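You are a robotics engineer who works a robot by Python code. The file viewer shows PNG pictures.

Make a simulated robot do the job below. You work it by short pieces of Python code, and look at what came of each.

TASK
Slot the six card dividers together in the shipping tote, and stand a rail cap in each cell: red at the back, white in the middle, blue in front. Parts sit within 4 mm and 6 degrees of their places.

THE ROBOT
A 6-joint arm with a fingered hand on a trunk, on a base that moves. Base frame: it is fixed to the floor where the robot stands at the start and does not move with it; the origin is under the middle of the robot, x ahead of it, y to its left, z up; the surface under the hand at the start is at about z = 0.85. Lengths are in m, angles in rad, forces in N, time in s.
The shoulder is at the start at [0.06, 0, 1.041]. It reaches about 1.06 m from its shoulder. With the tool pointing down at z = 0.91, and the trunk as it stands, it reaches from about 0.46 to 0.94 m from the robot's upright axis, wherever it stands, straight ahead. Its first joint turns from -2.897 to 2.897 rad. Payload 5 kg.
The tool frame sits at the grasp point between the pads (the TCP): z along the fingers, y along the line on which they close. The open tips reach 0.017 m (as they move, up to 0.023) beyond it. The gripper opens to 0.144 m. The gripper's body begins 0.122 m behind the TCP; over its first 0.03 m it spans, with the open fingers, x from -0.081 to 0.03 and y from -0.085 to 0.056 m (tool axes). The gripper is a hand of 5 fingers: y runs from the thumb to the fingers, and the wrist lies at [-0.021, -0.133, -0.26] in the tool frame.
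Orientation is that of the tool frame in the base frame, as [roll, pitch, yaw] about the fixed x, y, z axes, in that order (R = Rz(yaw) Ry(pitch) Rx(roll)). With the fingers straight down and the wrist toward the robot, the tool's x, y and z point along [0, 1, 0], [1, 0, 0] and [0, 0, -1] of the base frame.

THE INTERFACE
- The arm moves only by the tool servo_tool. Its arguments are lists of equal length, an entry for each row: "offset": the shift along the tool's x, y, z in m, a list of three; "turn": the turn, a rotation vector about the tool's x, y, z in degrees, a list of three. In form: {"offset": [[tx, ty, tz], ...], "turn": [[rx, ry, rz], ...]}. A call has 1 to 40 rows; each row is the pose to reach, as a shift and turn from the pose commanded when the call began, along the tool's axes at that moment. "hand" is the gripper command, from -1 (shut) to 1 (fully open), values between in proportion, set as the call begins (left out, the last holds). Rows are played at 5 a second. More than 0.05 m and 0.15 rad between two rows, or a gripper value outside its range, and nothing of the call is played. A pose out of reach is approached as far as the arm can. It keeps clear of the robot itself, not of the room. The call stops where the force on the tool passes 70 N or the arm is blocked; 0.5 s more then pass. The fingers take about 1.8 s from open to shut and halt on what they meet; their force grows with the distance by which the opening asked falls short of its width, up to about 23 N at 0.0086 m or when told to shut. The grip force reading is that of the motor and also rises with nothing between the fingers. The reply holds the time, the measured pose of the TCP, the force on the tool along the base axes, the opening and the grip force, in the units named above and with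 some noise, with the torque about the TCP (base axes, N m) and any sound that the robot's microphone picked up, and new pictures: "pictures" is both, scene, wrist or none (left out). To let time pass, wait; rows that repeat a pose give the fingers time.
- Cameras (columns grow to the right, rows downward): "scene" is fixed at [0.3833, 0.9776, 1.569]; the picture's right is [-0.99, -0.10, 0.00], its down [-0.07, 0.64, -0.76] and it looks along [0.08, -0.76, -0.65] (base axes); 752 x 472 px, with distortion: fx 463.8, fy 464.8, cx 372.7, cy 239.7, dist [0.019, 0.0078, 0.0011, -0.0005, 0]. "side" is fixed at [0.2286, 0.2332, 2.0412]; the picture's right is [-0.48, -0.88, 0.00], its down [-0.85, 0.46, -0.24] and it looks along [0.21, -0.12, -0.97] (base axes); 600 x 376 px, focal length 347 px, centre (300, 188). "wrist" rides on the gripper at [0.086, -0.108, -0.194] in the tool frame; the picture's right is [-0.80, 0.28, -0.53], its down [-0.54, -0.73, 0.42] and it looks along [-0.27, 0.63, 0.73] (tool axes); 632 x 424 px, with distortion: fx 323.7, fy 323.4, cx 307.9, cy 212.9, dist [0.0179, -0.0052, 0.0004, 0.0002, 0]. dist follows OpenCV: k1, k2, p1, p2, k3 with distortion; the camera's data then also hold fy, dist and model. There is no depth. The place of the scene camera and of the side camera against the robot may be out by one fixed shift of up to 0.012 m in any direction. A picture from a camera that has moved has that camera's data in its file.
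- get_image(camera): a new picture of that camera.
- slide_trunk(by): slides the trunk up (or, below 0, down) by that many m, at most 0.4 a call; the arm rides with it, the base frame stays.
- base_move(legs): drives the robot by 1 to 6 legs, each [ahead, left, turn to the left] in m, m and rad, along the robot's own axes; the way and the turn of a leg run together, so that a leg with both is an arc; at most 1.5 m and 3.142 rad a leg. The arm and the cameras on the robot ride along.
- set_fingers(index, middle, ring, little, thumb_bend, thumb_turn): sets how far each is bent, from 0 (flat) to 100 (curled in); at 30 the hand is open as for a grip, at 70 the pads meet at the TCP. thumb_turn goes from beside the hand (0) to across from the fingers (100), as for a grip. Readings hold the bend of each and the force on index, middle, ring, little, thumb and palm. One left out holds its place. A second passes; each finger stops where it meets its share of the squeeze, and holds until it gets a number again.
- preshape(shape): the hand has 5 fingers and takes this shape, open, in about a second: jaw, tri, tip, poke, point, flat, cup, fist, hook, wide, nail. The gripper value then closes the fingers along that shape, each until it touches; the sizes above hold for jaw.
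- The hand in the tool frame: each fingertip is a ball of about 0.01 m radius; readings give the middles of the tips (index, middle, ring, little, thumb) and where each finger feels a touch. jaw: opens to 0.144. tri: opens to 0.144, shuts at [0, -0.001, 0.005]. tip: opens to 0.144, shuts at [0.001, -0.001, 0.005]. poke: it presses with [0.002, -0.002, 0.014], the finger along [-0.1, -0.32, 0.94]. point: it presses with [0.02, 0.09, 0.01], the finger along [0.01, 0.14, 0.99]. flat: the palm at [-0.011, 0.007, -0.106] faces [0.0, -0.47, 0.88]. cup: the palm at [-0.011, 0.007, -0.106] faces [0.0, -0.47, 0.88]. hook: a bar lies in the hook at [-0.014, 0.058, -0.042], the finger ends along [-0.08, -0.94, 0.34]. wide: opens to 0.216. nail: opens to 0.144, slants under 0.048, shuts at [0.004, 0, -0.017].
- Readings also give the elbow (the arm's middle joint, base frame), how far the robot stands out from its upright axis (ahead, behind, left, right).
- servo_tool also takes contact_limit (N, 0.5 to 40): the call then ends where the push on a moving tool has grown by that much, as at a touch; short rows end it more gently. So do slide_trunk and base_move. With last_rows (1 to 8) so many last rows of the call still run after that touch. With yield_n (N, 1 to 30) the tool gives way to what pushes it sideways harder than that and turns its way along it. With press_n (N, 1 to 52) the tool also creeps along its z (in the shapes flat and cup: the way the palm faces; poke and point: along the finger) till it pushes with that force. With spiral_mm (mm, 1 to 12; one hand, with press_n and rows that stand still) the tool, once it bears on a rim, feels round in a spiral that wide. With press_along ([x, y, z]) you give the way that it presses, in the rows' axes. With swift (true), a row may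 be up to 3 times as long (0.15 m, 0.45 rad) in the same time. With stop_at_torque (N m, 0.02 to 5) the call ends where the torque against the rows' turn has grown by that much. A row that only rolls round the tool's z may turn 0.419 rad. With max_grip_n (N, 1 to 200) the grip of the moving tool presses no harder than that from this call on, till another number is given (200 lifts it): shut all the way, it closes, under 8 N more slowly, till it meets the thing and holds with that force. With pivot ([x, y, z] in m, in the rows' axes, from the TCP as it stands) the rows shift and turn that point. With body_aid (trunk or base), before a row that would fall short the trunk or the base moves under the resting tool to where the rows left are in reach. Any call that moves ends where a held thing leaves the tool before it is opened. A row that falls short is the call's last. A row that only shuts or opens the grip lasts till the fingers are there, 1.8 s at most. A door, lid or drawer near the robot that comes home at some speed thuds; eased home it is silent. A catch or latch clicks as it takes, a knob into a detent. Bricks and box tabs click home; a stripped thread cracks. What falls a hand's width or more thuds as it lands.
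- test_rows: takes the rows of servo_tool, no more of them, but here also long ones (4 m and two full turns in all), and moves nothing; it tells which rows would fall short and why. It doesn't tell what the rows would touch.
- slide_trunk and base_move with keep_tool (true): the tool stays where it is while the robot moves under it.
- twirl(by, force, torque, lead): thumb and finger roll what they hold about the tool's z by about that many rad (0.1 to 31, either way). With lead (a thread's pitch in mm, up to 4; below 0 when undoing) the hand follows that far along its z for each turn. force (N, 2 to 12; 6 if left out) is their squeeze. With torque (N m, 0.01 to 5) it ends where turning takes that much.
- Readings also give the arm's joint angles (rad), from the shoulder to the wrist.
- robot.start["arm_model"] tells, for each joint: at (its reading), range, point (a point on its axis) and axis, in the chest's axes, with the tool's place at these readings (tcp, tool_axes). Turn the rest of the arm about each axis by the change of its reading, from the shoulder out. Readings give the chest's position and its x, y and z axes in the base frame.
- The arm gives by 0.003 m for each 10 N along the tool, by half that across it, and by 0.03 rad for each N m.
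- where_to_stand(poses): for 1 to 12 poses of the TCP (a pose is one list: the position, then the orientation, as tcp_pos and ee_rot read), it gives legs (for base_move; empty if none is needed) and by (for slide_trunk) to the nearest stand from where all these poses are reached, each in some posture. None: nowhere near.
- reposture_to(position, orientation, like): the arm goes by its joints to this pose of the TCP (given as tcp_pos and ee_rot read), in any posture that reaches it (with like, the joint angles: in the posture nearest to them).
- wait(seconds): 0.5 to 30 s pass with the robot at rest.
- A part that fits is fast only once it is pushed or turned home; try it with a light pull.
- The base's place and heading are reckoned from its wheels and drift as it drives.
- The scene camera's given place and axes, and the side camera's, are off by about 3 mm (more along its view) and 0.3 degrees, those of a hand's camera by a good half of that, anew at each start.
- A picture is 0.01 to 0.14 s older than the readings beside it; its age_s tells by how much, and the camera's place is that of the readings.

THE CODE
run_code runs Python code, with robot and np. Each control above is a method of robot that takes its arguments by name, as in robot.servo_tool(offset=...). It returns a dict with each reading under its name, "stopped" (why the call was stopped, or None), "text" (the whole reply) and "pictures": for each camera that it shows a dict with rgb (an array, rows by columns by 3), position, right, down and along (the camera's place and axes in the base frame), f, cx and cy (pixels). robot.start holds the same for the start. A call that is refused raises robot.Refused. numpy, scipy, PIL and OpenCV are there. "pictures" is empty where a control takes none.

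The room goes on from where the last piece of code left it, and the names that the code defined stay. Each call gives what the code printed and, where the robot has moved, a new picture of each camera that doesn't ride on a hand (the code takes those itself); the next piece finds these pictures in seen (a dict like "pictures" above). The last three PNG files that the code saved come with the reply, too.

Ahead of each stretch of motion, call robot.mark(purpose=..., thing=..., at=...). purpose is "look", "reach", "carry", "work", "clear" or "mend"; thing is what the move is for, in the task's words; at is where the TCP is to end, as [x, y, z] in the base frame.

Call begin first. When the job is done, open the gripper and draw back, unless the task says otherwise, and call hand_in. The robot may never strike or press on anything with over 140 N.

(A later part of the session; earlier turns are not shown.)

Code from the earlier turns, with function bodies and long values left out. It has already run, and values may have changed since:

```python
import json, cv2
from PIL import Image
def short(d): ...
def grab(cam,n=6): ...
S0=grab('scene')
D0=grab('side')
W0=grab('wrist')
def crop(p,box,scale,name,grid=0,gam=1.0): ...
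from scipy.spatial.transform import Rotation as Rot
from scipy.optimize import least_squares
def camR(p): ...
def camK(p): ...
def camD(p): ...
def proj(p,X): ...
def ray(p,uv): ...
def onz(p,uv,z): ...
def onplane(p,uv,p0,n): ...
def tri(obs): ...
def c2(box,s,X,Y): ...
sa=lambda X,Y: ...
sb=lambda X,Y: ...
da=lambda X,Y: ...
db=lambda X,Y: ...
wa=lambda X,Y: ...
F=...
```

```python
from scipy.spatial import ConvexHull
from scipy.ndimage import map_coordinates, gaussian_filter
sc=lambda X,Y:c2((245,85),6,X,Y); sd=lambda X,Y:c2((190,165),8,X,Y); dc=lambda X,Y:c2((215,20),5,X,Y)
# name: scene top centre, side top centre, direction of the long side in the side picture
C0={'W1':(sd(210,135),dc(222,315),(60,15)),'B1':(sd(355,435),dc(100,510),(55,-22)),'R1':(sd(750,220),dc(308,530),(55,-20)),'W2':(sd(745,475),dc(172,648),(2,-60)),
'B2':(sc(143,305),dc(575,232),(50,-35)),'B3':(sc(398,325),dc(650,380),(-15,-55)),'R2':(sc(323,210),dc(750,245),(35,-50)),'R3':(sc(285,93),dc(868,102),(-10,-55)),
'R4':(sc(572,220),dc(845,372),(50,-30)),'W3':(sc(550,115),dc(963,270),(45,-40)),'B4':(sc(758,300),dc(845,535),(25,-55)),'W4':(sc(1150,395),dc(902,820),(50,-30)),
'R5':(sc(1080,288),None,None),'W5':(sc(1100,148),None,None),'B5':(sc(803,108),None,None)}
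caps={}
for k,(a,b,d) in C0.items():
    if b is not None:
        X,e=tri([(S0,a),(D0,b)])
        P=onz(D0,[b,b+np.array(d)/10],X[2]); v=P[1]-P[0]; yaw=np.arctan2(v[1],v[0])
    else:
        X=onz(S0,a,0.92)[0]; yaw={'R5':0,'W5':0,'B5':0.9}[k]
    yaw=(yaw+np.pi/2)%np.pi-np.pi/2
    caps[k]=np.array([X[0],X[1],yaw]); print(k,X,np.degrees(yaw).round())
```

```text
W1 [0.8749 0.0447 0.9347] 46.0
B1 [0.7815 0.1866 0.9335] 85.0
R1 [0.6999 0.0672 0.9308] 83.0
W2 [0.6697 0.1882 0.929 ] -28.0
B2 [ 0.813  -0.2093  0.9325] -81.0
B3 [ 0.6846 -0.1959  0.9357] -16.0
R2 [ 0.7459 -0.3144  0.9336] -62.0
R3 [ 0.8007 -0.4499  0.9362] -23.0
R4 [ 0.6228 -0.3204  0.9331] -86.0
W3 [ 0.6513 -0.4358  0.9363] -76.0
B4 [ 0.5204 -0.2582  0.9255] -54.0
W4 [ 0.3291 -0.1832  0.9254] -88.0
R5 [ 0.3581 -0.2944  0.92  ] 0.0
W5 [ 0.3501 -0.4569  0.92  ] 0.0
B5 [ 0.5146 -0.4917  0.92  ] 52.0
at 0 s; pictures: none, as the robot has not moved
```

```python
def adj(p,d):
    # camera with a small correction: d[:3] shift (base), d[3:] rotation vector (base)
    q=dict(p); R=camR(p)@Rot.from_rotvec(d[3:6]).as_matrix().T
    q['position']=np.array(p['position'])+d[:3]; q['right'],q['down'],q['along']=R; return q
def rrect(L,W,r,n=5):
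    P=[]
    for i,(sx,sy) in enumerate([(1,1),(-1,1),(-1,-1),(1,-1)]):
        a=np.linspace(0,np.pi/2,n)+i*np.pi/2
        P.append(np.c_[sx*(L/2-r)+r*np.cos(a),sy*(W/2-r)+r*np.sin(a)])
    return np.vstack(P)
def capmodel(sh):
    L,W,r,h1,H,b=sh
    a=rrect(L,W,r); t=rrect(L-2*b,W-2*b,max(r-b*0.7,0.002))
    return np.vstack([np.c_[a,np.zeros(len(a))],np.c_[a,np.full(len(a),h1)],np.c_[t,np.full(len(a),H)]])
def place(M,x,y,yaw,z):
    c,s=np.cos(yaw),np.sin(yaw); return np.c_[x+c*M[:,0]-s*M[:,1],y+s*M[:,0]+c*M[:,1],z+M[:,2]]
def prep(p,sig=0.5):
    if 'fl' not in p: p['fl']=gaussian_filter(p['rgb'].astype(np.float32),(sig,sig,0))
    return p['fl']
def samp(im,P):
    sh=P.shape[:-1]; Q=P.reshape(-1,2)
    return np.stack([map_coordinates(im[...,c],[Q[:,1],Q[:,0]],order=1,mode='nearest') for c in range(3)],-1).reshape(*sh,3)
def findedge(im,P,N,rng,T=None,wt=(0,)):
    ts=np.arange(-rng-0.75,rng+0.76,0.25)
    if T is None: T=np.c_[-N[:,1],N[:,0]]
    V=np.mean([samp(im,P[:,None]+ts[None,:,None]*N[:,None]+w*T[:,None]) for w in wt],0)
    G=np.linalg.norm(V[:,6:]-V[:,:-6],axis=2); t=ts[3:-3]
    Gw=G*np.exp(-0.5*(t/(rng*1.2))**2)
    i=Gw.argmax(1); ok=(i>0)&(i<len(t)-1); ii=np.clip(i,1,len(t)-2); k=np.arange(len(P))
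    a,b,c=G[k,ii-1],G[k,ii],G[k,ii+1]; dd=np.clip(0.5*(a-c)/(a-2*b+c-1e-9),-1,1)
    return t[ii]+0.25*dd,b*ok
def hullsamples(p,X,step=1.5):
    U=proj(p,X); h=ConvexHull(U).vertices; I=[];J=[];Wt=[];N=[]
    per=np.r_[0,np.cumsum(np.linalg.norm(U[np.roll(h,-1)]-U[h],axis=1))]
    for s in np.arange(0,per[-1],step):
        k=np.searchsorted(per,s,side='right')-1; i,j=h[k],h[(k+1)%len(h)]
        w=(s-per[k])/(per[k+1]-per[k]); t=U[j]-U[i]; t/=np.linalg.norm(t)
        I.append(i);J.append(j);Wt.append(w);N.append([t[1],-t[0]])
    I,J,Wt,N=map(np.array,(I,J,Wt,N)); P=U[I]*(1-Wt[:,None])+U[J]*Wt[:,None]
    return I,J,Wt,N,P,U[h]
def inside(poly,P,m=1.5):
    c=poly.astype(np.float32).reshape(-1,1,2)
    return np.array([cv2.pointPolygonTest(c,(float(a),float(b)),True)>-m for a,b in P])
names=list(caps)
# masks of the arm in the first pictures
occ={'side':[np.array([dc(*q) for q in [(825,480),(865,420),(900,385),(975,378),(1130,395),(1275,490),(1275,690),(1230,660),(1160,640),(1120,740),(1050,778),(1000,735),(985,600),(930,520),(880,512)]])],
     'scene':[np.array([[348,169],[446,174],[446,200],[345,200]])],
     'wrist':[np.array([[305,200],[345,158],[400,122],[632,120],[632,424],[234,424],[236,400],[262,362],[315,320],[335,262],[360,240],[330,228]])]}
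def fitcaps(views,caps,sh,z0,dcam,its=(3,2,1.5,1.2),freeshape=True,freecam=True,use=None):
    use=use or list(caps)
    x=np.r_[np.concatenate([caps[k] for k in use]),sh,z0,np.concatenate([dcam[v[0]] for v in views])]; n=3*len(use); x00=x.copy()
    for rng in its:
        obs=[]
        M=capmodel(x[n:n+6])
        for vi,(nm,p,oc) in enumerate(views):
            q=adj(p,x[n+7+6*vi:n+13+6*vi]); im=prep(p); H_,W_=im.shape[:2]; hs={}
            for ci,k in enumerate(use):
                X=place(M,*x[3*ci:3*ci+3],x[n+6]); c=X.mean(0)
                if (c-q['position'])@q['along']<0.05: continue
                u=proj(q,c)[0]
                if not(-20<u[0]<W_+20 and -20<u[1]<H_+20): continue
                hs[ci]=(hullsamples(q,X,1.5 if nm[:2] in('sc','si') else 3),np.linalg.norm(c-q['position']))
            for ci,((I,J,Wt,N,P,poly),dist) in hs.items():
                ok=(P[:,0]>3)&(P[:,0]<W_-4)&(P[:,1]>3)&(P[:,1]<H_-4)
                for cj,(h2,d2) in hs.items():
                    if cj!=ci and d2<dist: ok&=~inside(h2[5],P)
                for o in oc: ok&=~inside(o,P)
                t,g=findedge(im,P,N,rng*(1 if nm[:2] in('sc','si') else 2)); ok&=g>12
                if ok.sum()>3: obs.append((vi,ci,I[ok],J[ok],Wt[ok],N[ok],(P+t[:,None]*N)[ok]))
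        def res(x):
            M=capmodel(x[n:n+6]); qs=[adj(v[1],x[n+7+6*vi:n+13+6*vi]) for vi,v in enumerate(views)]; R=[]
            for vi,ci,I,J,Wt,N,Q in obs:
                X=place(M,*x[3*ci:3*ci+3],x[n+6]); U=proj(qs[vi],X[I]*(1-Wt[:,None])+X[J]*Wt[:,None])
                R.append(((U-Q)*N).sum(1)/0.5)
            for vi,v in enumerate(views):
                d=x[n+7+6*vi:n+13+6*vi]
                if freecam: R.append(d/(np.array([.001]*3+[.0015]*3) if v[0][0]=='w' else np.array([.004]*3+[.003]*3)))
                else: R.append((d-x00[n+7+6*vi:n+13+6*vi])/1e-5)
            R.append((x[n:n+7]-x00[n:n+7])/(0.01 if freeshape else 1e-5)); R.append((x[:n]-x00[:n])/np.tile([.05,.05,1],len(use)))
            return np.concatenate(R)
        s=least_squares(res,x,loss='soft_l1',x_scale='jac',max_nfev=12); x=s.x
        print('rng',rng,'median',np.median(np.abs(s.fun))*0.5)
    return {k:x[3*i:3*i+3] for i,k in enumerate(use)},x[n:n+6],x[n+6],{v[0]:x[n+7+6*vi:n+13+6*vi] for vi,v in enumerate(views)}
def overlay(p,box,scale,polys,name,gam=0.8,closed=True,grid=0):
    c=crop(p,box,scale,None,grid,gam)
    for U in polys:
        V=((np.array(U)-np.array(box[:2])+0.5)*scale*16).astype(np.int32)
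        if len(V)==1: cv2.circle(c,tuple(int(a) for a in V[0]),40,(0,255,0),1,cv2.LINE_AA,4)
        else: cv2.polylines(c,[V],closed,(0,255,0),1,cv2.LINE_AA,4)
    Image.fromarray(c).save(name)
import time; t0=time.time()
views=[('scene',S0,occ['scene']),('side',D0,occ['side']),('wrist0',W0,occ['wrist'])]
dcam={v[0]:np.zeros(6) for v in views}
caps1,sh,z0,dcam=fitcaps(views,caps,np.array([.055,.039,.01,.066,.075,.006]),0.855,dcam,its=(3,3,2,1.5,1.2))
print(time.time()-t0,sh,z0,dcam)
for k,v in caps1.items(): print(k,v[:2],np.degrees(v[2]).round(1))
def cappolys(q,caps,sh,z0): return [hullsamples(q,place(capmodel(sh),*v,z0))[5] for v in caps.values()]
overlay(S0,(190,85,460,270),5,cappolys(adj(S0,dcam['scene']),caps1,sh,z0),'a.png')
overlay(D0,(215,20,470,210),5,cappolys(adj(D0,dcam['side']),caps1,sh,z0),'b.png')
overlay(W0,(0,0,420,424),2.5,cappolys(adj(W0,dcam['wrist0']),caps1,sh,z0),'c.png')
```

```text
rng 3 median 0.3612682294938408
rng 3 median 0.24940275931382494
rng 2 median 0.23588905004158336
rng 1.5 median 0.23213817223311695
rng 1.2 median 0.22994674345767002
31.527203798294067 [0.0665 0.048  0.0152 0.0647 0.0755 0.0071] 0.8532188438173703 {'scene': array([-0.0013,  0.0001, -0.    , -0.0009,  0.0037,  0.0058]), 'side': array([-0.0014,  0.0027, -0.0019, -0.0021,  0.    , -0.0077]), 'wrist0': array([ 0.0001, -0.0001,  0.0001, -0.    , -0.009 , -0.0002])}
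W1 [0.8786 0.0418] 44.8
B1 [0.7837 0.1822] 87.1
R1 [0.6996 0.0641] 86.7
W2 [0.6685 0.1876] -25.9
B2 [ 0.8157 -0.2156] -83.4
B3 [ 0.6869 -0.2037] -11.2
R2 [ 0.7491 -0.3183] -72.5
R3 [ 0.8059 -0.4627] -3.9
R4 [ 0.6249 -0.3287] -88.3
W3 [ 0.6543 -0.4465] -82.5
B4 [ 0.5184 -0.2541] -58.9
W4 [ 0.3267 -0.1808] -94.5
R5 [ 0.3611 -0.3025] 7.6
W5 [ 0.3532 -0.4462] -2.9
B5 [ 0.5186 -0.484 ] 56.9
at 0 s; pictures: a.png, b.png, c.png
```

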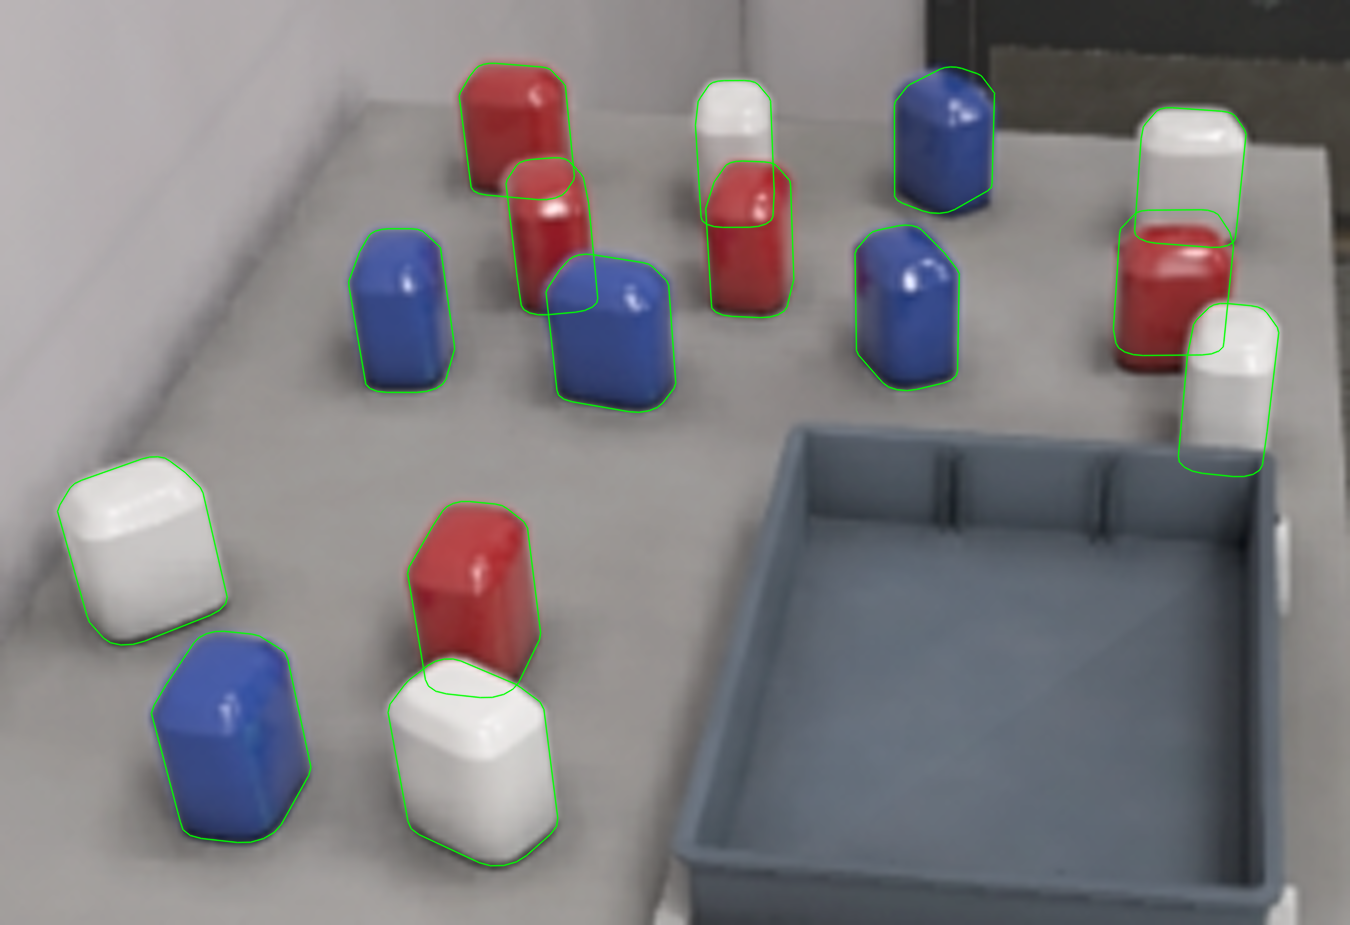

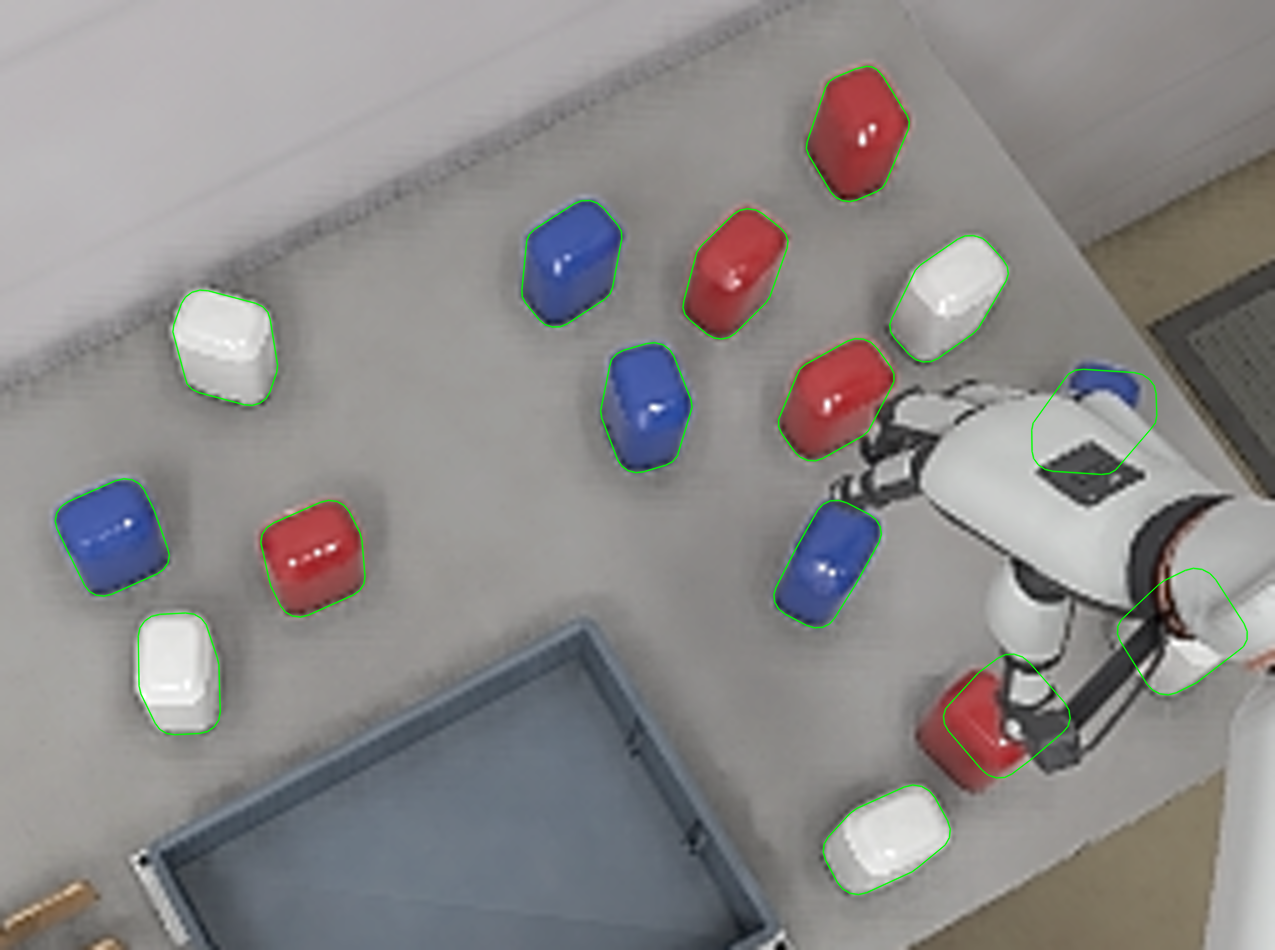

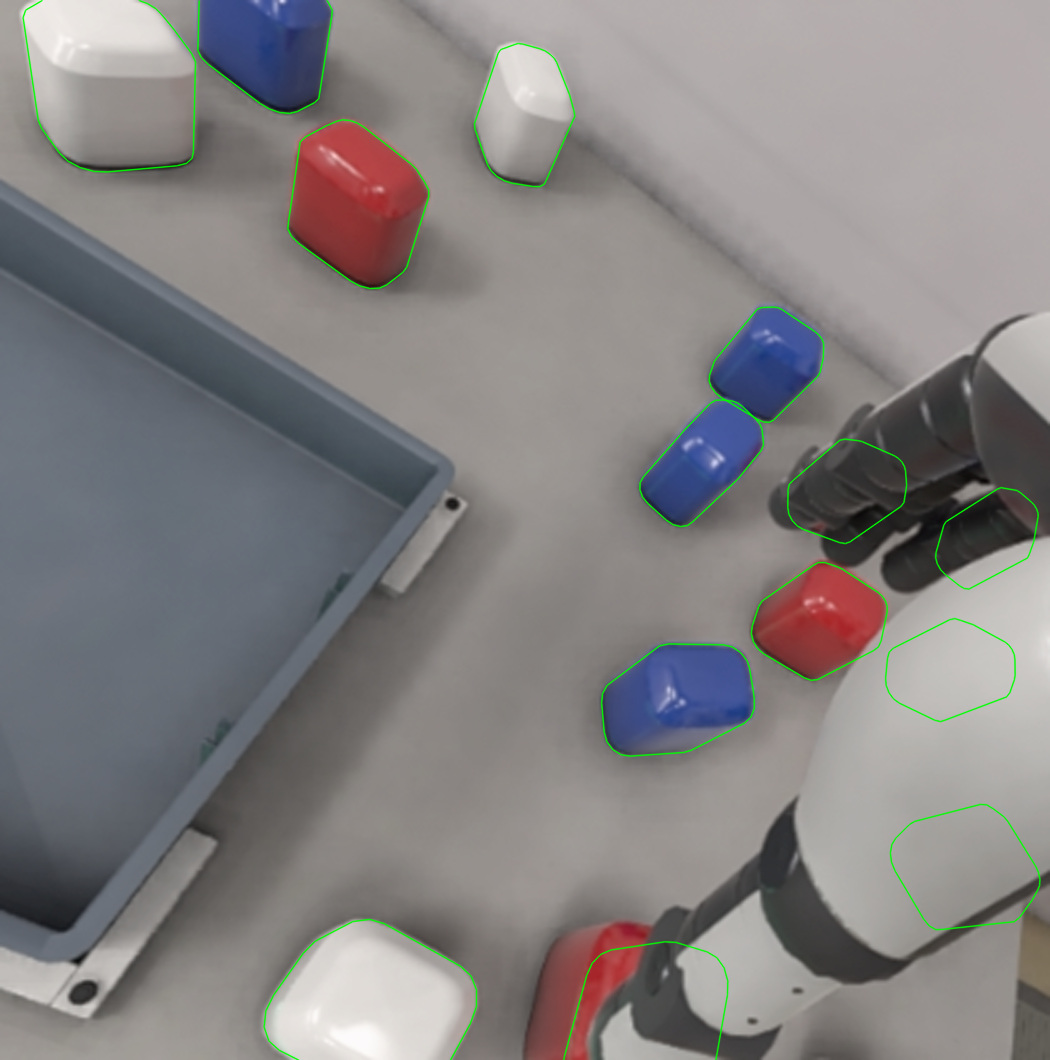

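```python
AM=robot.start['arm_model']
q0=np.array(AM['at']); PT=np.array(AM['point']); AX=np.array(AM['axis']); RG=np.array(AM['range'])
JI=[0,1,3,4,5,6]
def rotm(a,t):
    a=a/np.linalg.norm(a); K=np.array([[0,-a[2],a[1]],[a[2],0,-a[0]],[-a[1],a[0],0]]); return np.eye(3)+np.sin(t)*K+(1-np.cos(t))*K@K
def fk(q):
    R=np.eye(3); t=np.zeros(3); pts=[]; axs=[]
    for j in JI:
        pts.append(R@PT[j]+t); axs.append(R@AX[j])
        Rj=rotm(AX[j],q[j]-q0[j]); t=t+R@(PT[j]-Rj@PT[j]); R=R@Rj
    return R@np.array(AM['tcp'])+t, R@np.array(AM['tool_axes']).T, np.array(pts), np.array(axs)
def ik(p,R,q,it=40):
    q=np.array(q,float)
    for i in range(it):
        pc,Rc,pts,axs=fk(q); e=np.r_[p-pc,Rot.from_matrix(R@Rc.T).as_rotvec()*0.3]
        if np.linalg.norm(e)<1e-5: break
        J=np.r_[np.cross(axs,pc-pts).T,axs.T*0.3]
        dq=J.T@np.linalg.solve(J@J.T+1e-5*np.eye(6),e); dq*=min(1,0.4/np.abs(dq).max()); q[JI]+=dq
    return q,np.linalg.norm(e)
def Rdown(a):  # tool straight down, tool y (thumb to fingers) at heading a
    y=np.array([np.cos(a),np.sin(a),0]); z=np.array([0,0,-1.]); return np.c_[np.cross(y,z),y,z]
qs=np.array(robot.start['joint angles']); print(fk(qs)[:2]); print(Rdown(0))
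for q4 in (0.035,0.3,0.6,1.0,2.0,2.4,2.565):
    q=qs.copy(); q[3]=q4; pts=fk(q)[2]; print(q4,np.linalg.norm(pts[4]-pts[1]).round(3))
def solve(p,a,stand=(0,0,0),trunk=0,R=None):
    # follow a path from the start posture
    c,s=np.cos(stand[2]),np.sin(stand[2]); B=np.array([[c,-s,0],[s,c,0],[0,0,1]])
    pl=B.T@(np.array(p)-np.array([stand[0],stand[1],1.0408+trunk])); al=a-stand[2]
    q=qs.copy(); p0=fk(q)[0]; mid=np.array([0.55,0,0.0])
    for w in np.linspace(0.25,1,4): q,e=ik(p0+(mid-p0)*w,Rdown(0),q)
    for w in np.linspace(0.1,1,10): q,e=ik(mid+(pl-mid)*w,Rdown(al*w),q,15)
    m=np.minimum(q-RG[:,0],RG[:,1]-q)[JI].min()
    return q,e,m
for tr in (0,-0.15):
  for nm,p,a in [('L1',(0.56,0.475,0.89),0),('S4',(0.335,0.475,0.89),0),('tote front L',(0.39,0.093,0.89),0),('tote S +90',(0.43,0.0,0.89),90),('tote S +90',(0.43,0.19,0.89),90),('tote S -90',(0.43,0.0,0.89),-90),('tote S -90',(0.43,0.19,0.89),-90),
               ('cap front',(0.35,0.03,0.92),0),('cap front',(0.35,0.09,0.92),90),('cap front',(0.35,-0.04,0.92),-90),('cap front',(0.35,0.225,0.92),90)]:
    q,e,m=solve(p,np.radians(a),trunk=tr); print(tr,nm,p,a,q.round(2),round(e,4),round(m,2))
print('wall/table',onz(D0,[dc(0,390),dc(400,195),dc(800,0)],0.853), onz(D0,[(86,162),(161,341),(388,12),(455,178)],0.853))
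```

```text
(array([ 0.4085, -0.2009,  0.0735]), array([[-0.0005,  1.    ,  0.0003],
       [ 1.    ,  0.0005, -0.0003],
       [-0.0003,  0.0003, -1.    ]]))
[[-0.  1.  0.]
 [ 1.  0.  0.]
 [ 0.  0. -1.]]
0.035 0.765
0.3 0.767
0.6 0.753
1.0 0.709
2.0 0.481
2.4 0.354
2.565 0.297
0 L1 (0.56, 0.475, 0.89) 0 [-0.89  0.53  0.    1.58 -0.99  0.87  1.16] 0.0 0.98
0 S4 (0.335, 0.475, 0.89) 0 [-1.27  0.26  0.    1.98 -1.11  1.03  1.54] 0.0 0.59
0 tote front L (0.39, 0.093, 0.89) 0 [-0.35 -0.51  0.    2.74 -0.72  0.42  0.76] 0.0 -0.17
0 tote S +90 (0.43, 0.0, 0.89) 90 [ 0.33  0.11  0.    2.17  0.26  1.4  -2.66] 0.0 0.34
0 tote S +90 (0.43, 0.19, 0.89) 90 [-0.14  0.06  0.    2.23  0.53  1.1  -2.26] 0.0 0.34
0 tote S -90 (0.43, 0.0, 0.89) -90 [-0.37  0.01  0.    2.29 -1.05  1.41  1.89] 0.0 0.27
0 tote S -90 (0.43, 0.19, 0.89) -90 [-0.75  0.26  0.    1.98 -0.97  1.68  2.01] 0.0 0.59
0 cap front (0.35, 0.03, 0.92) 0 [-0.06 -0.83  0.    2.81 -0.22  0.6  -0.05] 0.0 -0.25
0 cap front (0.35, 0.09, 0.92) 90 [ 0.14 -0.21  0.    2.43  0.33  1.35 -2.47] 0.0 0.14
0 cap front (0.35, -0.04, 0.92) -90 [-0.33 -0.31  0.    2.51 -1.07  1.49  1.78] 0.0 0.06
0 cap front (0.35, 0.225, 0.92) 90 [-0.29 -0.18  0.    2.4   0.54  1.06 -2.09] 0.0 0.16
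-0.15 L1 (0.56, 0.475, 0.89) 0 [-0.89  0.4   0.    1.39 -0.91  1.17  0.81] 0.0 1.18
-0.15 S4 (0.335, 0.475, 0.89) 0 [-1.27  0.1   0.    1.79 -1.06  1.35  1.15] 0.0 0.78
-0.15 tote front L (0.39, 0.093, 0.89) 0 [-0.35 -0.71  0.    2.46 -0.54  0.93  0.24] 0.0 0.11
-0.15 tote S +90 (0.43, 0.0, 0.89) 90 [ 0.33 -0.07  0.    1.98  0.04  1.8  -2.59] 0.0 0.41
-0.15 tote S +90 (0.43, 0.19, 0.89) 90 [-0.14 -0.12  0.    2.03  0.27  1.45 -2.08] 0.0 0.54
-0.15 tote S -90 (0.43, 0.0, 0.89) -90 [-0.37 -0.19  0.    2.09 -1.18  1.83  1.48] 0.0 0.48
-0.15 tote S -90 (0.43, 0.19, 0.89) -90 [-0.75  0.1   0.    1.79 -1.19  2.12  1.63] 0.0 0.74
-0.15 cap front (0.35, 0.03, 0.92) 0 [-0.06 -0.9   0.    2.47 -0.33  1.08 -0.22] 0.0 0.09
-0.15 cap front (0.35, 0.09, 0.92) 90 [ 0.14 -0.38  0.    2.18  0.09  1.77 -2.37] 0.0 0.39
-0.15 cap front (0.35, -0.04, 0.92) -90 [-0.33 -0.47  0.    2.24 -1.25  1.96  1.32] 0.0 0.32
-0.15 cap front (0.35, 0.225, 0.92) 90 [-0.29 -0.35  0.    2.15  0.25  1.44 -1.9 ] 0.0 0.41
wall/table [[ 0.9515  0.2068  0.853 ]
 [ 0.954  -0.138   0.853 ]
 [ 0.9567 -0.5048  0.853 ]] [[ 0.9411  0.722   0.853 ]
 [ 0.2589  0.7207  0.853 ]
 [ 0.9608 -0.5713  0.853 ]
 [ 0.2558 -0.4098  0.853 ]]
at 0 s; pictures: none, as the robot has not moved
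```

```python
def pose(p,a): return [float(p[0]),float(p[1]),float(p[2]),np.pi,0.0,float(np.pi/2+np.radians(a))]
def ws(P):
    r=robot.where_to_stand(poses=P); print(r['text'])
ws([pose((0.56,0.475,0.89),0),pose((0.335,0.475,0.89),0),pose((0.39,0.093,0.89),0),pose((0.39,0.093,0.99),0),pose((0.43,0.0,0.89),-90),pose((0.43,0.19,0.89),-90)])
ws([pose((0.35,0.03,0.92),0),pose((0.35,0.16,0.92),0),pose((0.35,-0.04,0.92),-90),pose((0.35,0.225,0.92),-90)])
ws([pose((0.879,0.042,0.92),-45),pose((0.784,0.182,0.92),-3)])
def Rof(r): return Rot.from_euler('xyz',r['ee_rot']).as_matrix()
def rel(p0,R0,P,Rs):
    return [list(map(float,R0.T@(np.array(p)-p0))) for p in P],[list(map(float,np.degrees(Rot.from_matrix(R0.T@R).as_rotvec()))) for R in Rs]
p0=np.array(robot.start['tcp_pos']);R0=Rof(robot.start)
o,t=rel(p0,R0,[(0.42,0.0,1.08),(0.39,0.093,1.05),(0.39,0.093,0.99),(0.39,0.093,0.89)],[Rdown(0)]*4)
print(robot.test_rows(offset=o,turn=t)['text'])
print(onz(S0,[(487,192),(496,262),(640,256),(608,256)],0.87))
```

```text
legs: [[-0.075, 0.0, 0.0]]
by: 0.0
legs: [[-0.15, 0.0, 0.0]]
by: 0.0
legs: [[0.15, 0.075, 0.0]]
by: -0.1
would fall short: row 1, 2, 3, 4 (row 1: the arm would meet the robot's body; short by 0.189 m and 0.0 rad; no clear posture reaches the last pose from here; it does with the base -0.1 m ahead and 0.0 to the left; it does with the tool turned by [0.0, 0.262, 0.0] rad about the base axes; with body_aid the robot looks for a place from which the rows are in reach)
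fingertips at the last pose, as now bent (base frame): [[0.471, 0.1, 0.885], [0.472, 0.075, 0.884], [0.473, 0.052, 0.89], [0.47, 0.03, 0.916], [0.307, 0.091, 0.887]]
[[ 0.1853 -0.0717  0.87  ]
 [ 0.1889  0.2022  0.87  ]
 [-0.1312  0.149   0.87  ]
 [-0.061   0.1563  0.87  ]]
at 0 s; pictures: scene, side
```

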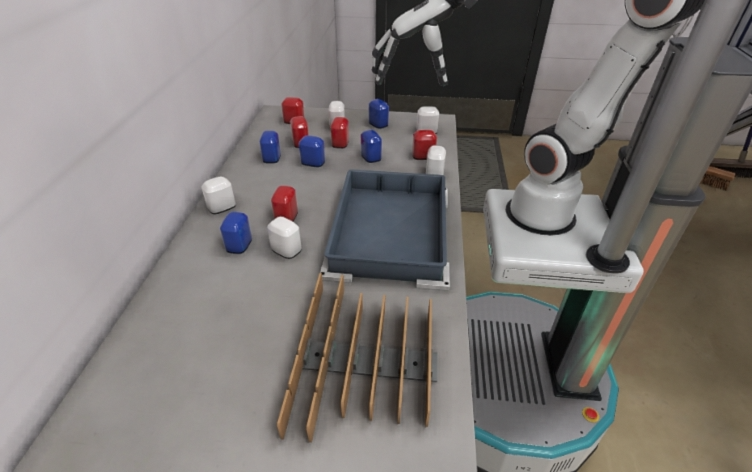

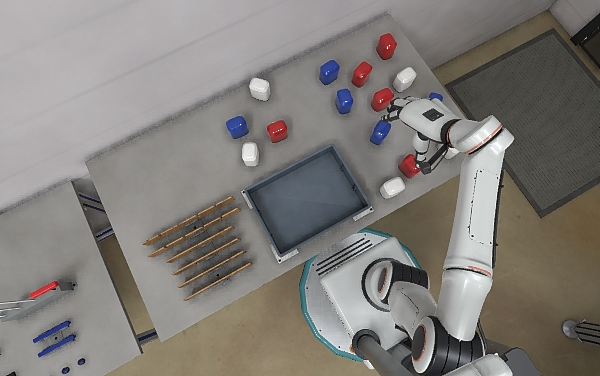

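```python
import re
def trow(P,As):
    o,t=rel(p0,R0,P,[Rdown(np.radians(a)) for a in As])
    return robot.test_rows(offset=o,turn=t)['text'].split('\n')[0]
t0=time.time()
for az in (-50,-25,0,25,50):
  for a in (0,90,-90):
    for z in (0.92,1.04):
        rs=np.arange(0.6,0.24,-0.02); u=np.array([np.cos(np.radians(az)),np.sin(np.radians(az))])
        P=[(0.6,-0.15,1.05),(0.62,0,1.0)]+[(r*u[0],r*u[1],z) for r in rs]
        s=trow(P,[0,a/2]+[a]*len(rs))
        m=re.search(r'row (\d+)',s)
        if m:
            i=int(m.group(1))-1; 
            if i>=3:
                q,e,mm=solve(P[i-1],np.radians(a)); why=re.search(r'\(row \d+: ([^;]*)',s).group(1)
                print(az,a,z,'last ok r',round(rs[i-3],2),q.round(2),why)
            else: print(az,a,z,s[:200])
        else: print(az,a,z,s[:100])
print(time.time()-t0)
```

```text
-50 0 0.92 last ok r 0.32 [ 1.52 -0.37  0.    2.55  0.41  1.25 -2.29] joint 3 at its end (1 is at the shoulder)
-50 0 1.04 every row is in reach
-50 90 0.92 would fall short: row 3, 4, 5, 6, 7, 8, 9, 10, 11, 12, 13, 14, 15, 16, 17, 18, 19, 20 (row 3: joint 6 at its end (1 is at the shoulder); short by 0.129 m and 0.192 rad; another posture of the arm reac
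-50 90 1.04 would fall short: row 3, 4, 5, 6, 7, 8, 9, 10, 11, 12, 13, 14, 15, 16, 17, 18, 19, 20 (row 3: joint 6 at its end (1 is at the shoulder); short by 0.142 m and 0.227 rad; another posture of the arm reac
-50 -90 0.92 last ok r 0.42 [ 0.78 -0.37  0.    2.55 -1.    0.73  1.19] joint 3 at its end (1 is at the shoulder)
-50 -90 1.04 last ok r 0.46 [ 0.8  -0.39  0.    2.26 -0.86  1.01  0.8 ] the arm would meet the robot's body
-25 0 0.92 last ok r 0.42 [ 0.81 -0.35  0.    2.54  0.63  0.75 -1.6 ] joint 3 at its end (1 is at the shoulder)
-25 0 1.04 last ok r 0.44 [ 0.79 -0.43  0.    2.29  0.31  1.04 -1.35] the arm would meet the robot's body
-25 90 0.92 last ok r 0.38 [ 0.77  0.09  0.    2.11 -0.08  1.73 -3.04] joint 6 at its end (1 is at the shoulder)
-25 90 1.04 would fall short: row 3, 4, 9, 10, 11, 12, 13, 14, 15, 16, 17, 18, 19, 20 (row 3: joint 6 at its end (1 is at the shoulder); short by 0.006 m and 0.017 rad; another posture of the arm reaches the last
-25 -90 0.92 last ok r 0.38 [ 0.1  -0.38  0.    2.56 -1.11  1.22  1.57] joint 3 at its end (1 is at the shoulder)
-25 -90 1.04 last ok r 0.36 [ 0.08 -0.58  0.    2.39 -1.14  1.6   1.18] the arm would meet the robot's body
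0 0 0.92 last ok r 0.46 [ 0.08 -0.36  0.    2.55  0.06  0.36 -0.3 ] joint 3 at its end (1 is at the shoulder)
0 0 1.04 last ok r 0.44 [ 0.09 -0.58  0.    2.39 -0.13  0.8  -0.34] the arm would meet the robot's body
0 90 0.92 every row is in reach
0 90 1.04 last ok r 0.3 [ 0.47 -0.43  0.    2.29 -0.08  1.96 -2.76] the arm would meet the robot's body
0 -90 0.92 last ok r 0.32 [-0.51 -0.34  0.    2.54 -1.05  1.6   1.85] joint 3 at its end (1 is at the shoulder)
0 -90 1.04 every row is in reach
25 0 0.92 last ok r 0.44 [-0.68 -0.38  0.    2.56 -0.95  0.66  1.09] joint 3 at its end (1 is at the shoulder)
25 0 1.04 last ok r 0.38 [-0.74 -0.72  0.    2.47 -0.83  1.13  0.65] the arm would meet the robot's body
25 90 0.92 last ok r 0.34 [-0.04 -0.36  0.    2.55  0.41  1.26 -2.3 ] joint 3 at its end (1 is at the shoulder)
25 90 1.04 last ok r 0.32 [-0.01 -0.56  0.    2.38  0.17  1.64 -2.21] the arm would meet the robot's body
25 -90 0.92 every row is in reach
25 -90 1.04 every row is in reach
50 0 0.92 last ok r 0.38 [-1.38 -0.34  0.    2.53 -1.11  1.15  1.54] joint 3 at its end (1 is at the shoulder)
50 0 1.04 every row is in reach
50 90 0.92 last ok r 0.4 [-0.67 -0.33  0.    2.52  0.62  0.8  -1.7 ] joint 3 at its end (1 is at the shoulder)
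50 90 1.04 last ok r 0.34 [-0.62 -0.67  0.    2.44  0.26  1.23 -1.52] the arm would meet the robot's body
50 -90 0.92 every row is in reach
50 -90 1.04 every row is in reach
11.74792766571045
at 0 s; pictures: scene, side
```

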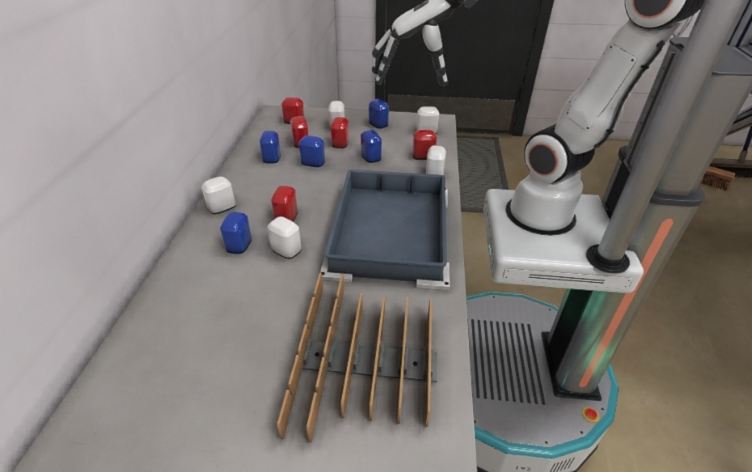

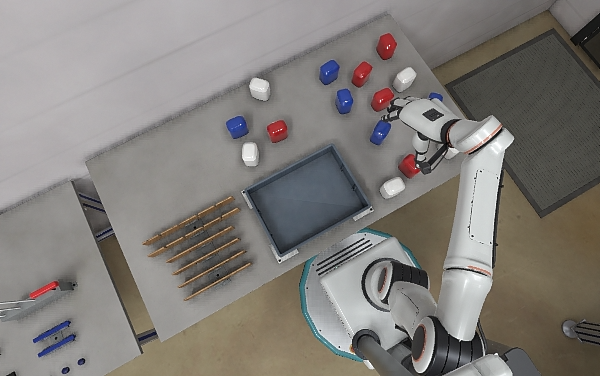

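```python
caps1['R5']=np.array([0.360,-0.280,np.radians(5)])
def wrist(p,a):
    return np.array(p)+Rdown(np.radians(a))@np.array([-0.021,-0.133,-0.26])
def okp(p,a,st,lo=0.295,hi=0.745):
    w=wrist((p[0],p[1],0.92),a); d=w[:2]-np.array([st[0]+0.06,st[1]]); az=np.degrees(np.arctan2(d[1],d[0])); ra=(a-az+180)%360-180
    return lo<np.hypot(*d)<hi and -135<ra<120
CX=[0.351,0.431,0.511]; CY=[-0.038,0.028,0.093,0.159,0.224]
out=[]
for bx in np.arange(-0.2,0.041,0.02):
  for by in np.arange(-0.3,0.21,0.025):
    st=(bx,by)
    div=all(okp((x,0.475),0,st) for x in (0.335,0.56)) and all(okp((x,0.093),0,st) for x in (0.391,0.471))
    g={}
    for k,v in caps1.items():
        yw=np.degrees(v[2]); g[k]=('y' if any(okp(v,yw+s,st) for s in (90,-90)) else '')+('x' if any(okp(v,yw+s,st) for s in (0,180)) else '')+('d' if any(okp(v,yw+s,st) for s in (40,-40,140,-140)) else '')
    fx=[okp((CX[0],y),0,st) for y in CY]
    if div: out.append((sum(('y' in s or 'x' in s) for s in g.values()),round(bx,2),round(by,3),''.join('1' if f else '0' for f in fx),' '.join(k+':'+s for k,s in g.items() if s!='yxd')))
for o in sorted(out,key=lambda o:-o[0])[:25]: print(o)
print()
for o in out:
    if o[3]=='11111' and o[0]>=11: print(o)
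```

```text
(14, np.float64(-0.04), np.float64(-0.15), '00111', 'W1: B1:yd B2:yd R3:xd W4:x R5:yd')
(14, np.float64(-0.04), np.float64(-0.125), '00011', 'W1:d B1:yd B2:yd R3:xd W4:x R5:yd')
(14, np.float64(-0.0), np.float64(-0.15), '00011', 'W1:xd B1:yd R3:xd W4:x R5:d')
(13, np.float64(-0.1), np.float64(-0.1), '00111', 'W1: B1:y R1:yd B2:y R3: W4:xd')
(13, np.float64(-0.08), np.float64(-0.125), '00111', 'W1: B1:y B2:yd R3: W4:xd')
(13, np.float64(-0.08), np.float64(-0.1), '00011', 'W1: B1:y B2:yd R3: W4:xd')
(13, np.float64(-0.08), np.float64(-0.075), '00011', 'W1: B1:yd B2:yd R3: W4:xd')
(13, np.float64(-0.08), np.float64(-0.05), '00011', 'W1: B1:yd B2:yd R3: W4:xd')
(13, np.float64(-0.06), np.float64(-0.15), '00111', 'W1: B1:yd B2:yd R3:d W4:x R5:yd')
(13, np.float64(-0.06), np.float64(-0.125), '00011', 'W1: B1:yd B2:yd R3:d W4:xd')
(13, np.float64(-0.06), np.float64(-0.1), '00011', 'W1: B1:yd B2:yd R3: W4:xd')
(13, np.float64(-0.06), np.float64(-0.075), '00011', 'W1: B1:yd B2:yd R3: W4:xd')
(13, np.float64(-0.02), np.float64(-0.175), '00111', 'W1:d B1:yd R3:xd W4:x R5:d')
(13, np.float64(-0.02), np.float64(-0.15), '00011', 'W1:d B1:yd R3:xd W4:x R5:d')
(13, np.float64(-0.0), np.float64(-0.175), '00011', 'W1:d B1:yd R3:xd W4:x R5:d')
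(13, np.float64(0.02), np.float64(-0.2), '00111', 'W1:xd B1:yd W4: R5: W5:xd')
(13, np.float64(0.02), np.float64(-0.175), '00011', 'W1:xd B1:yd W4: R5: W5:xd')
(12, np.float64(-0.1), np.float64(-0.125), '00111', 'W1: B1: R1:yd B2:yd R3: W4:xd')
(12, np.float64(-0.1), np.float64(-0.075), '00111', 'W1: B1:y R1:yd B2: R3: W4:xd')
(12, np.float64(-0.1), np.float64(-0.05), '00011', 'W1: B1:y R1:yd B2: R3: W4:xd')
(12, np.float64(0.04), np.float64(-0.2), '00111', 'W4: R5: W5:d')
(11, np.float64(-0.12), np.float64(-0.1), '01111', 'W1: B1: R1:yd B2: B3:xd R2:yd R3: W4:xd')
(11, np.float64(-0.12), np.float64(-0.05), '00111', 'W1: B1:y R1:yd B2: B3:xd R2:d R3: W4:xd')
(11, np.float64(-0.12), np.float64(-0.025), '00011', 'W1: B1:y R1:yd B2: B3:xd R2:d R3:')
(11, np.float64(-0.1), np.float64(-0.025), '00011', 'W1: B1:y R1:yd B2: R2:d R3: W4:xd')
at 0 s; pictures: none, as the robot has not moved
```

```python
print('stanchion',onz(D0,(570,330),0.0))
LOG=[]
def show(r,keys=('clock','tcp_pos','ee_rot','force','wrist_torque','opening','gripper_force','bend','finger forces','joint angles')):
    print('stopped:',r['stopped'],'|',' '.join(f"{k}={r[k]}" for k in keys if k in r))
    extra={k:v for k,v in r.items() if k not in robot.start}
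    if extra: print('   ',extra)
robot.mark(purpose='reach',thing='long card divider',at=[0.56,0.475,0.895])
r=robot.base_move(legs=[[-0.14,-0.05,0.0]]); LOG.append(r); print(r['text'])
r=robot.preshape(shape='tri'); LOG.append(r); print(r['text']); cur=r
W1=grab('wrist',8); S1=grab('scene',3); D1=grab('side',3)
print({k:W1[k] for k in ('position','right','down','along')})
crop(W1,(0,0,632,424),2,'w.png',50)
```

```text
stanchion [[-0.7459 -0.9292  0.    ]]
clock: 1.7
tcp_pos: [0.2655, -0.2502, 1.113]
ee_rot: [-3.141, -0.002, 1.572]
force: [0.0, -0.7, -0.1]
wrist_torque: [0.01, 0.0, 0.02]
opening: 0.1437
gripper_force: 0.0
shape: jaw
bend: [30.0, 30.0, 30.0, 30.0, 30.0, 97.0]
finger forces: [0.0, 0.0, 0.1, 0.0, 0.1, 0.0]
fingertips: [[0.0089, 0.0805, 0.0052], [-0.0157, 0.0823, 0.0061], [-0.0385, 0.0827, -0.0007], [-0.0612, 0.0798, -0.0259], [0.0006, -0.0829, 0.003]]
joint angles: [0.801, -0.403, 0.0, 2.087, 0.188, 1.222, -1.312]
elbow: [-0.1547, 0.0225, 1.3837]
trunk travel left (down, up): [-0.45, 0.14]
robot x, y, heading: [-0.1453, -0.0549, 0.002]
stands out: [0.516, 0.319, 0.319, 0.319]
chest position: [-0.1446, -0.0509, 1.042]
chest axes: [[1.0, 0.0027, 0.0], [-0.0027, 1.0, 0.0], [0.0, 0.0, 1.0]]
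clock: 2.6
tcp_pos: [0.2654, -0.2503, 1.1131]
ee_rot: [-3.141, -0.002, 1.572]
force: [0.1, -0.2, 0.7]
wrist_torque: [-0.01, -0.02, -0.05]
opening: 0.1422
gripper_force: 0.1
shape: tri
bend: [31.0, 30.0, 94.0, 93.0, 31.0, 97.0]
finger forces: [0.0, 0.1, 0.1, 0.0, 0.0, 0.0]
fingertips: [[0.0119, 0.0808, 0.0055], [-0.014, 0.0825, 0.0067], [-0.036, -0.0101, -0.0765], [-0.0523, -0.0142, -0.0809], [0.0006, -0.0829, 0.003]]
joint angles: [0.801, -0.403, 0.0, 2.087, 0.188, 1.222, -1.311]
elbow: [-0.1547, 0.0225, 1.3837]
trunk travel left (down, up): [-0.45, 0.14]
robot x, y, heading: [-0.1454, -0.055, 0.002]
stands out: [0.516, 0.319, 0.319, 0.319]
chest position: [-0.1446, -0.0509, 1.042]
chest axes: [[1.0, 0.0027, 0.0], [-0.0027, 1.0, -0.0001], [0.0, 0.0001, 1.0]]
{'position': array([ 0.1556, -0.165 ,  1.3076]), 'right': array([ 0.2879, -0.795 ,  0.5339]), 'down': array([-0.7252, -0.5451, -0.4207]), 'along': array([ 0.6255, -0.266 , -0.7335])}
at 3 s; pictures: scene, side, w.png
```

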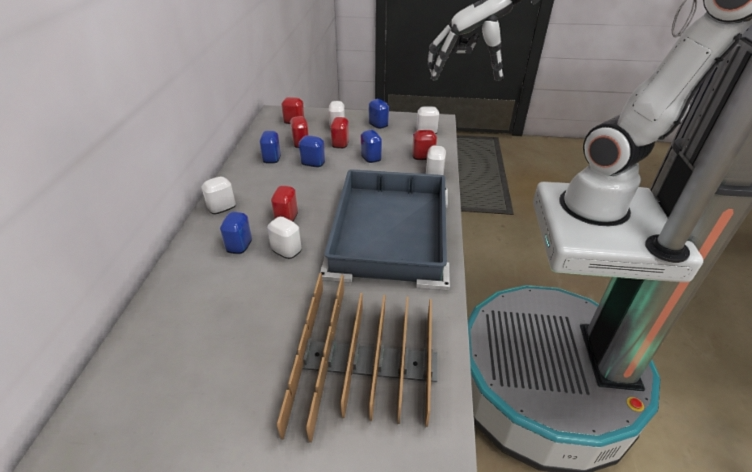

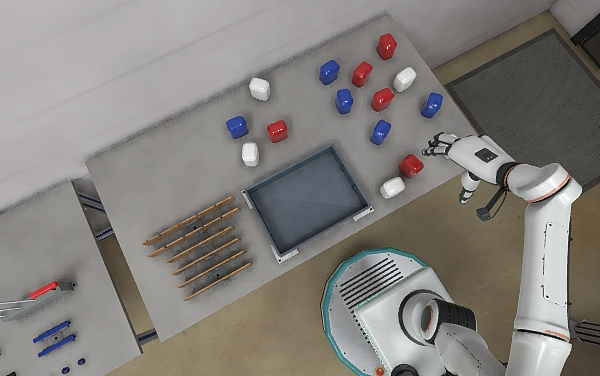

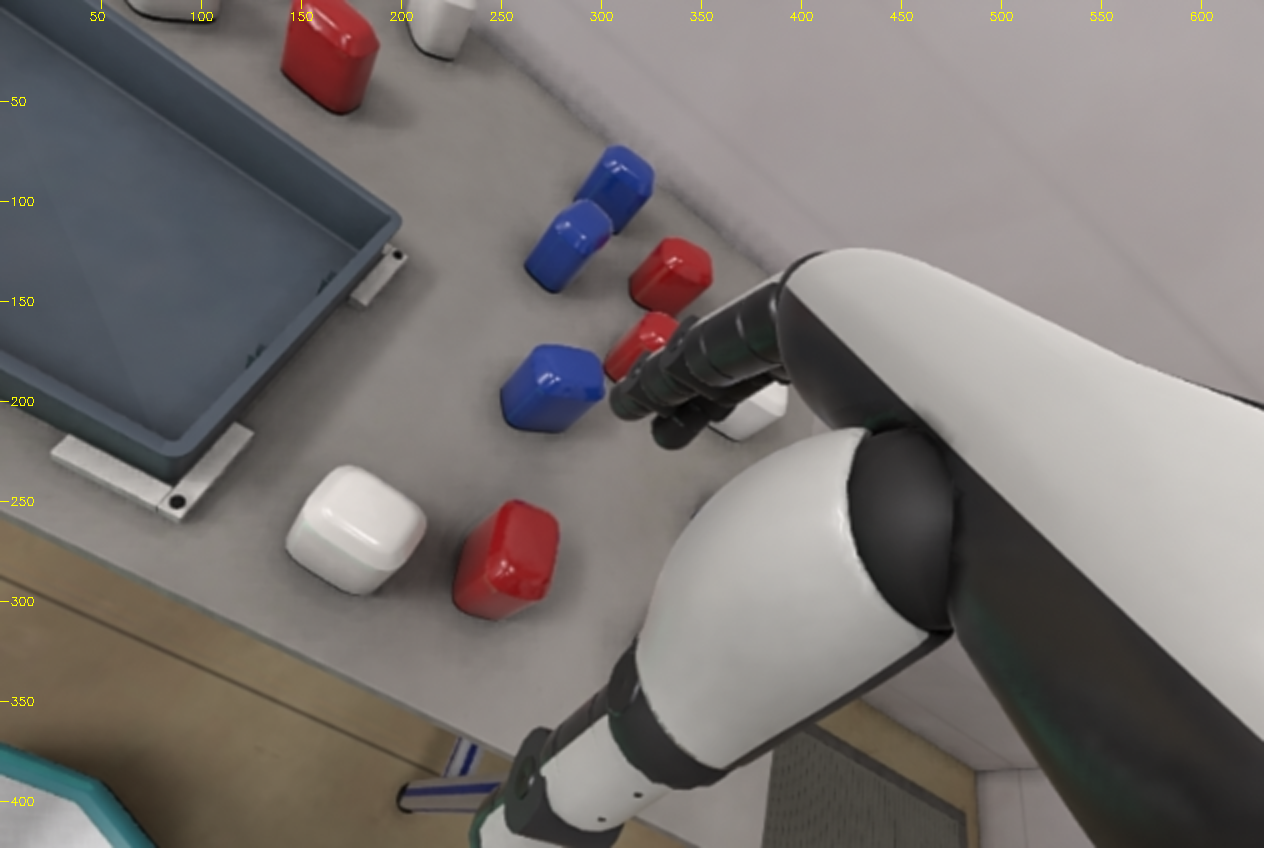

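```python
for i in range(5):
    p=robot.get_image(camera='wrist')['pictures']['wrist']; print(p['position'],p['right'],p['along'],p['age_s'])
def camtool(p,r):
    R=Rof(r); return R.T@(p['position']-np.array(r['tcp_pos'])), camR(p)@R
print(*camtool(W0,robot.start),sep='\n'); print(*camtool(W1,cur),sep='\n')
for off in ([0,0,0],[1.5,0,0],[0,1.5,0],[0,0,1.5]):
    print(robot.test_rows(offset=[off],turn=[[0,0,0]])['text'].split('\n')[-1])
R=Rof(cur); print(np.array(cur['tcp_pos'])+np.array(cur['fingertips'])@R.T)
```

```text
[ 0.1556 -0.165   1.3076] [ 0.2879 -0.795   0.5339] [ 0.6255 -0.266  -0.7335] 0.033
[ 0.1556 -0.165   1.3076] [ 0.2879 -0.795   0.5339] [ 0.6255 -0.266  -0.7335] 0.033
[ 0.1556 -0.165   1.3076] [ 0.2879 -0.795   0.5339] [ 0.6255 -0.266  -0.7335] 0.033
[ 0.1556 -0.165   1.3076] [ 0.2879 -0.795   0.5339] [ 0.6255 -0.266  -0.7335] 0.033
[ 0.1556 -0.165   1.3076] [ 0.2879 -0.795   0.5339] [ 0.6255 -0.266  -0.7335] 0.033
[ 0.0845 -0.1084 -0.1946]
[[-0.7953  0.2826 -0.5362]
 [-0.5429 -0.7257  0.4227]
 [-0.2697  0.6273  0.7306]]
[ 0.0858 -0.1098 -0.1943]
[[-0.7943  0.2866 -0.5356]
 [-0.5451 -0.7256  0.42  ]
 [-0.2682  0.6256  0.7326]]
fingertips at the last pose, as now bent (base frame): [[0.347, -0.238, 1.109], [0.348, -0.263, 1.108], [0.256, -0.287, 1.19], [0.252, -0.303, 1.195], [0.183, -0.251, 1.111]]
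fingertips at the last pose, as now bent (base frame): [[0.343, 1.262, 1.109], [0.344, 1.237, 1.108], [0.252, 1.213, 1.19], [0.248, 1.197, 1.195], [0.179, 1.249, 1.111]]
fingertips at the last pose, as now bent (base frame): [[1.847, -0.234, 1.109], [1.848, -0.259, 1.108], [1.756, -0.283, 1.19], [1.752, -0.299, 1.195], [1.683, -0.247, 1.111]]
fingertips at the last pose, as now bent (base frame): [[0.347, -0.239, -0.391], [0.348, -0.264, -0.392], [0.256, -0.287, -0.31], [0.252, -0.303, -0.305], [0.183, -0.251, -0.389]]
[[ 0.3462 -0.2383  1.1076]
 [ 0.3479 -0.2642  1.1063]
 [ 0.2554 -0.2865  1.1895]
 [ 0.2513 -0.3028  1.1939]
 [ 0.1825 -0.2498  1.1102]]
at 3 s; pictures: scene, side
```

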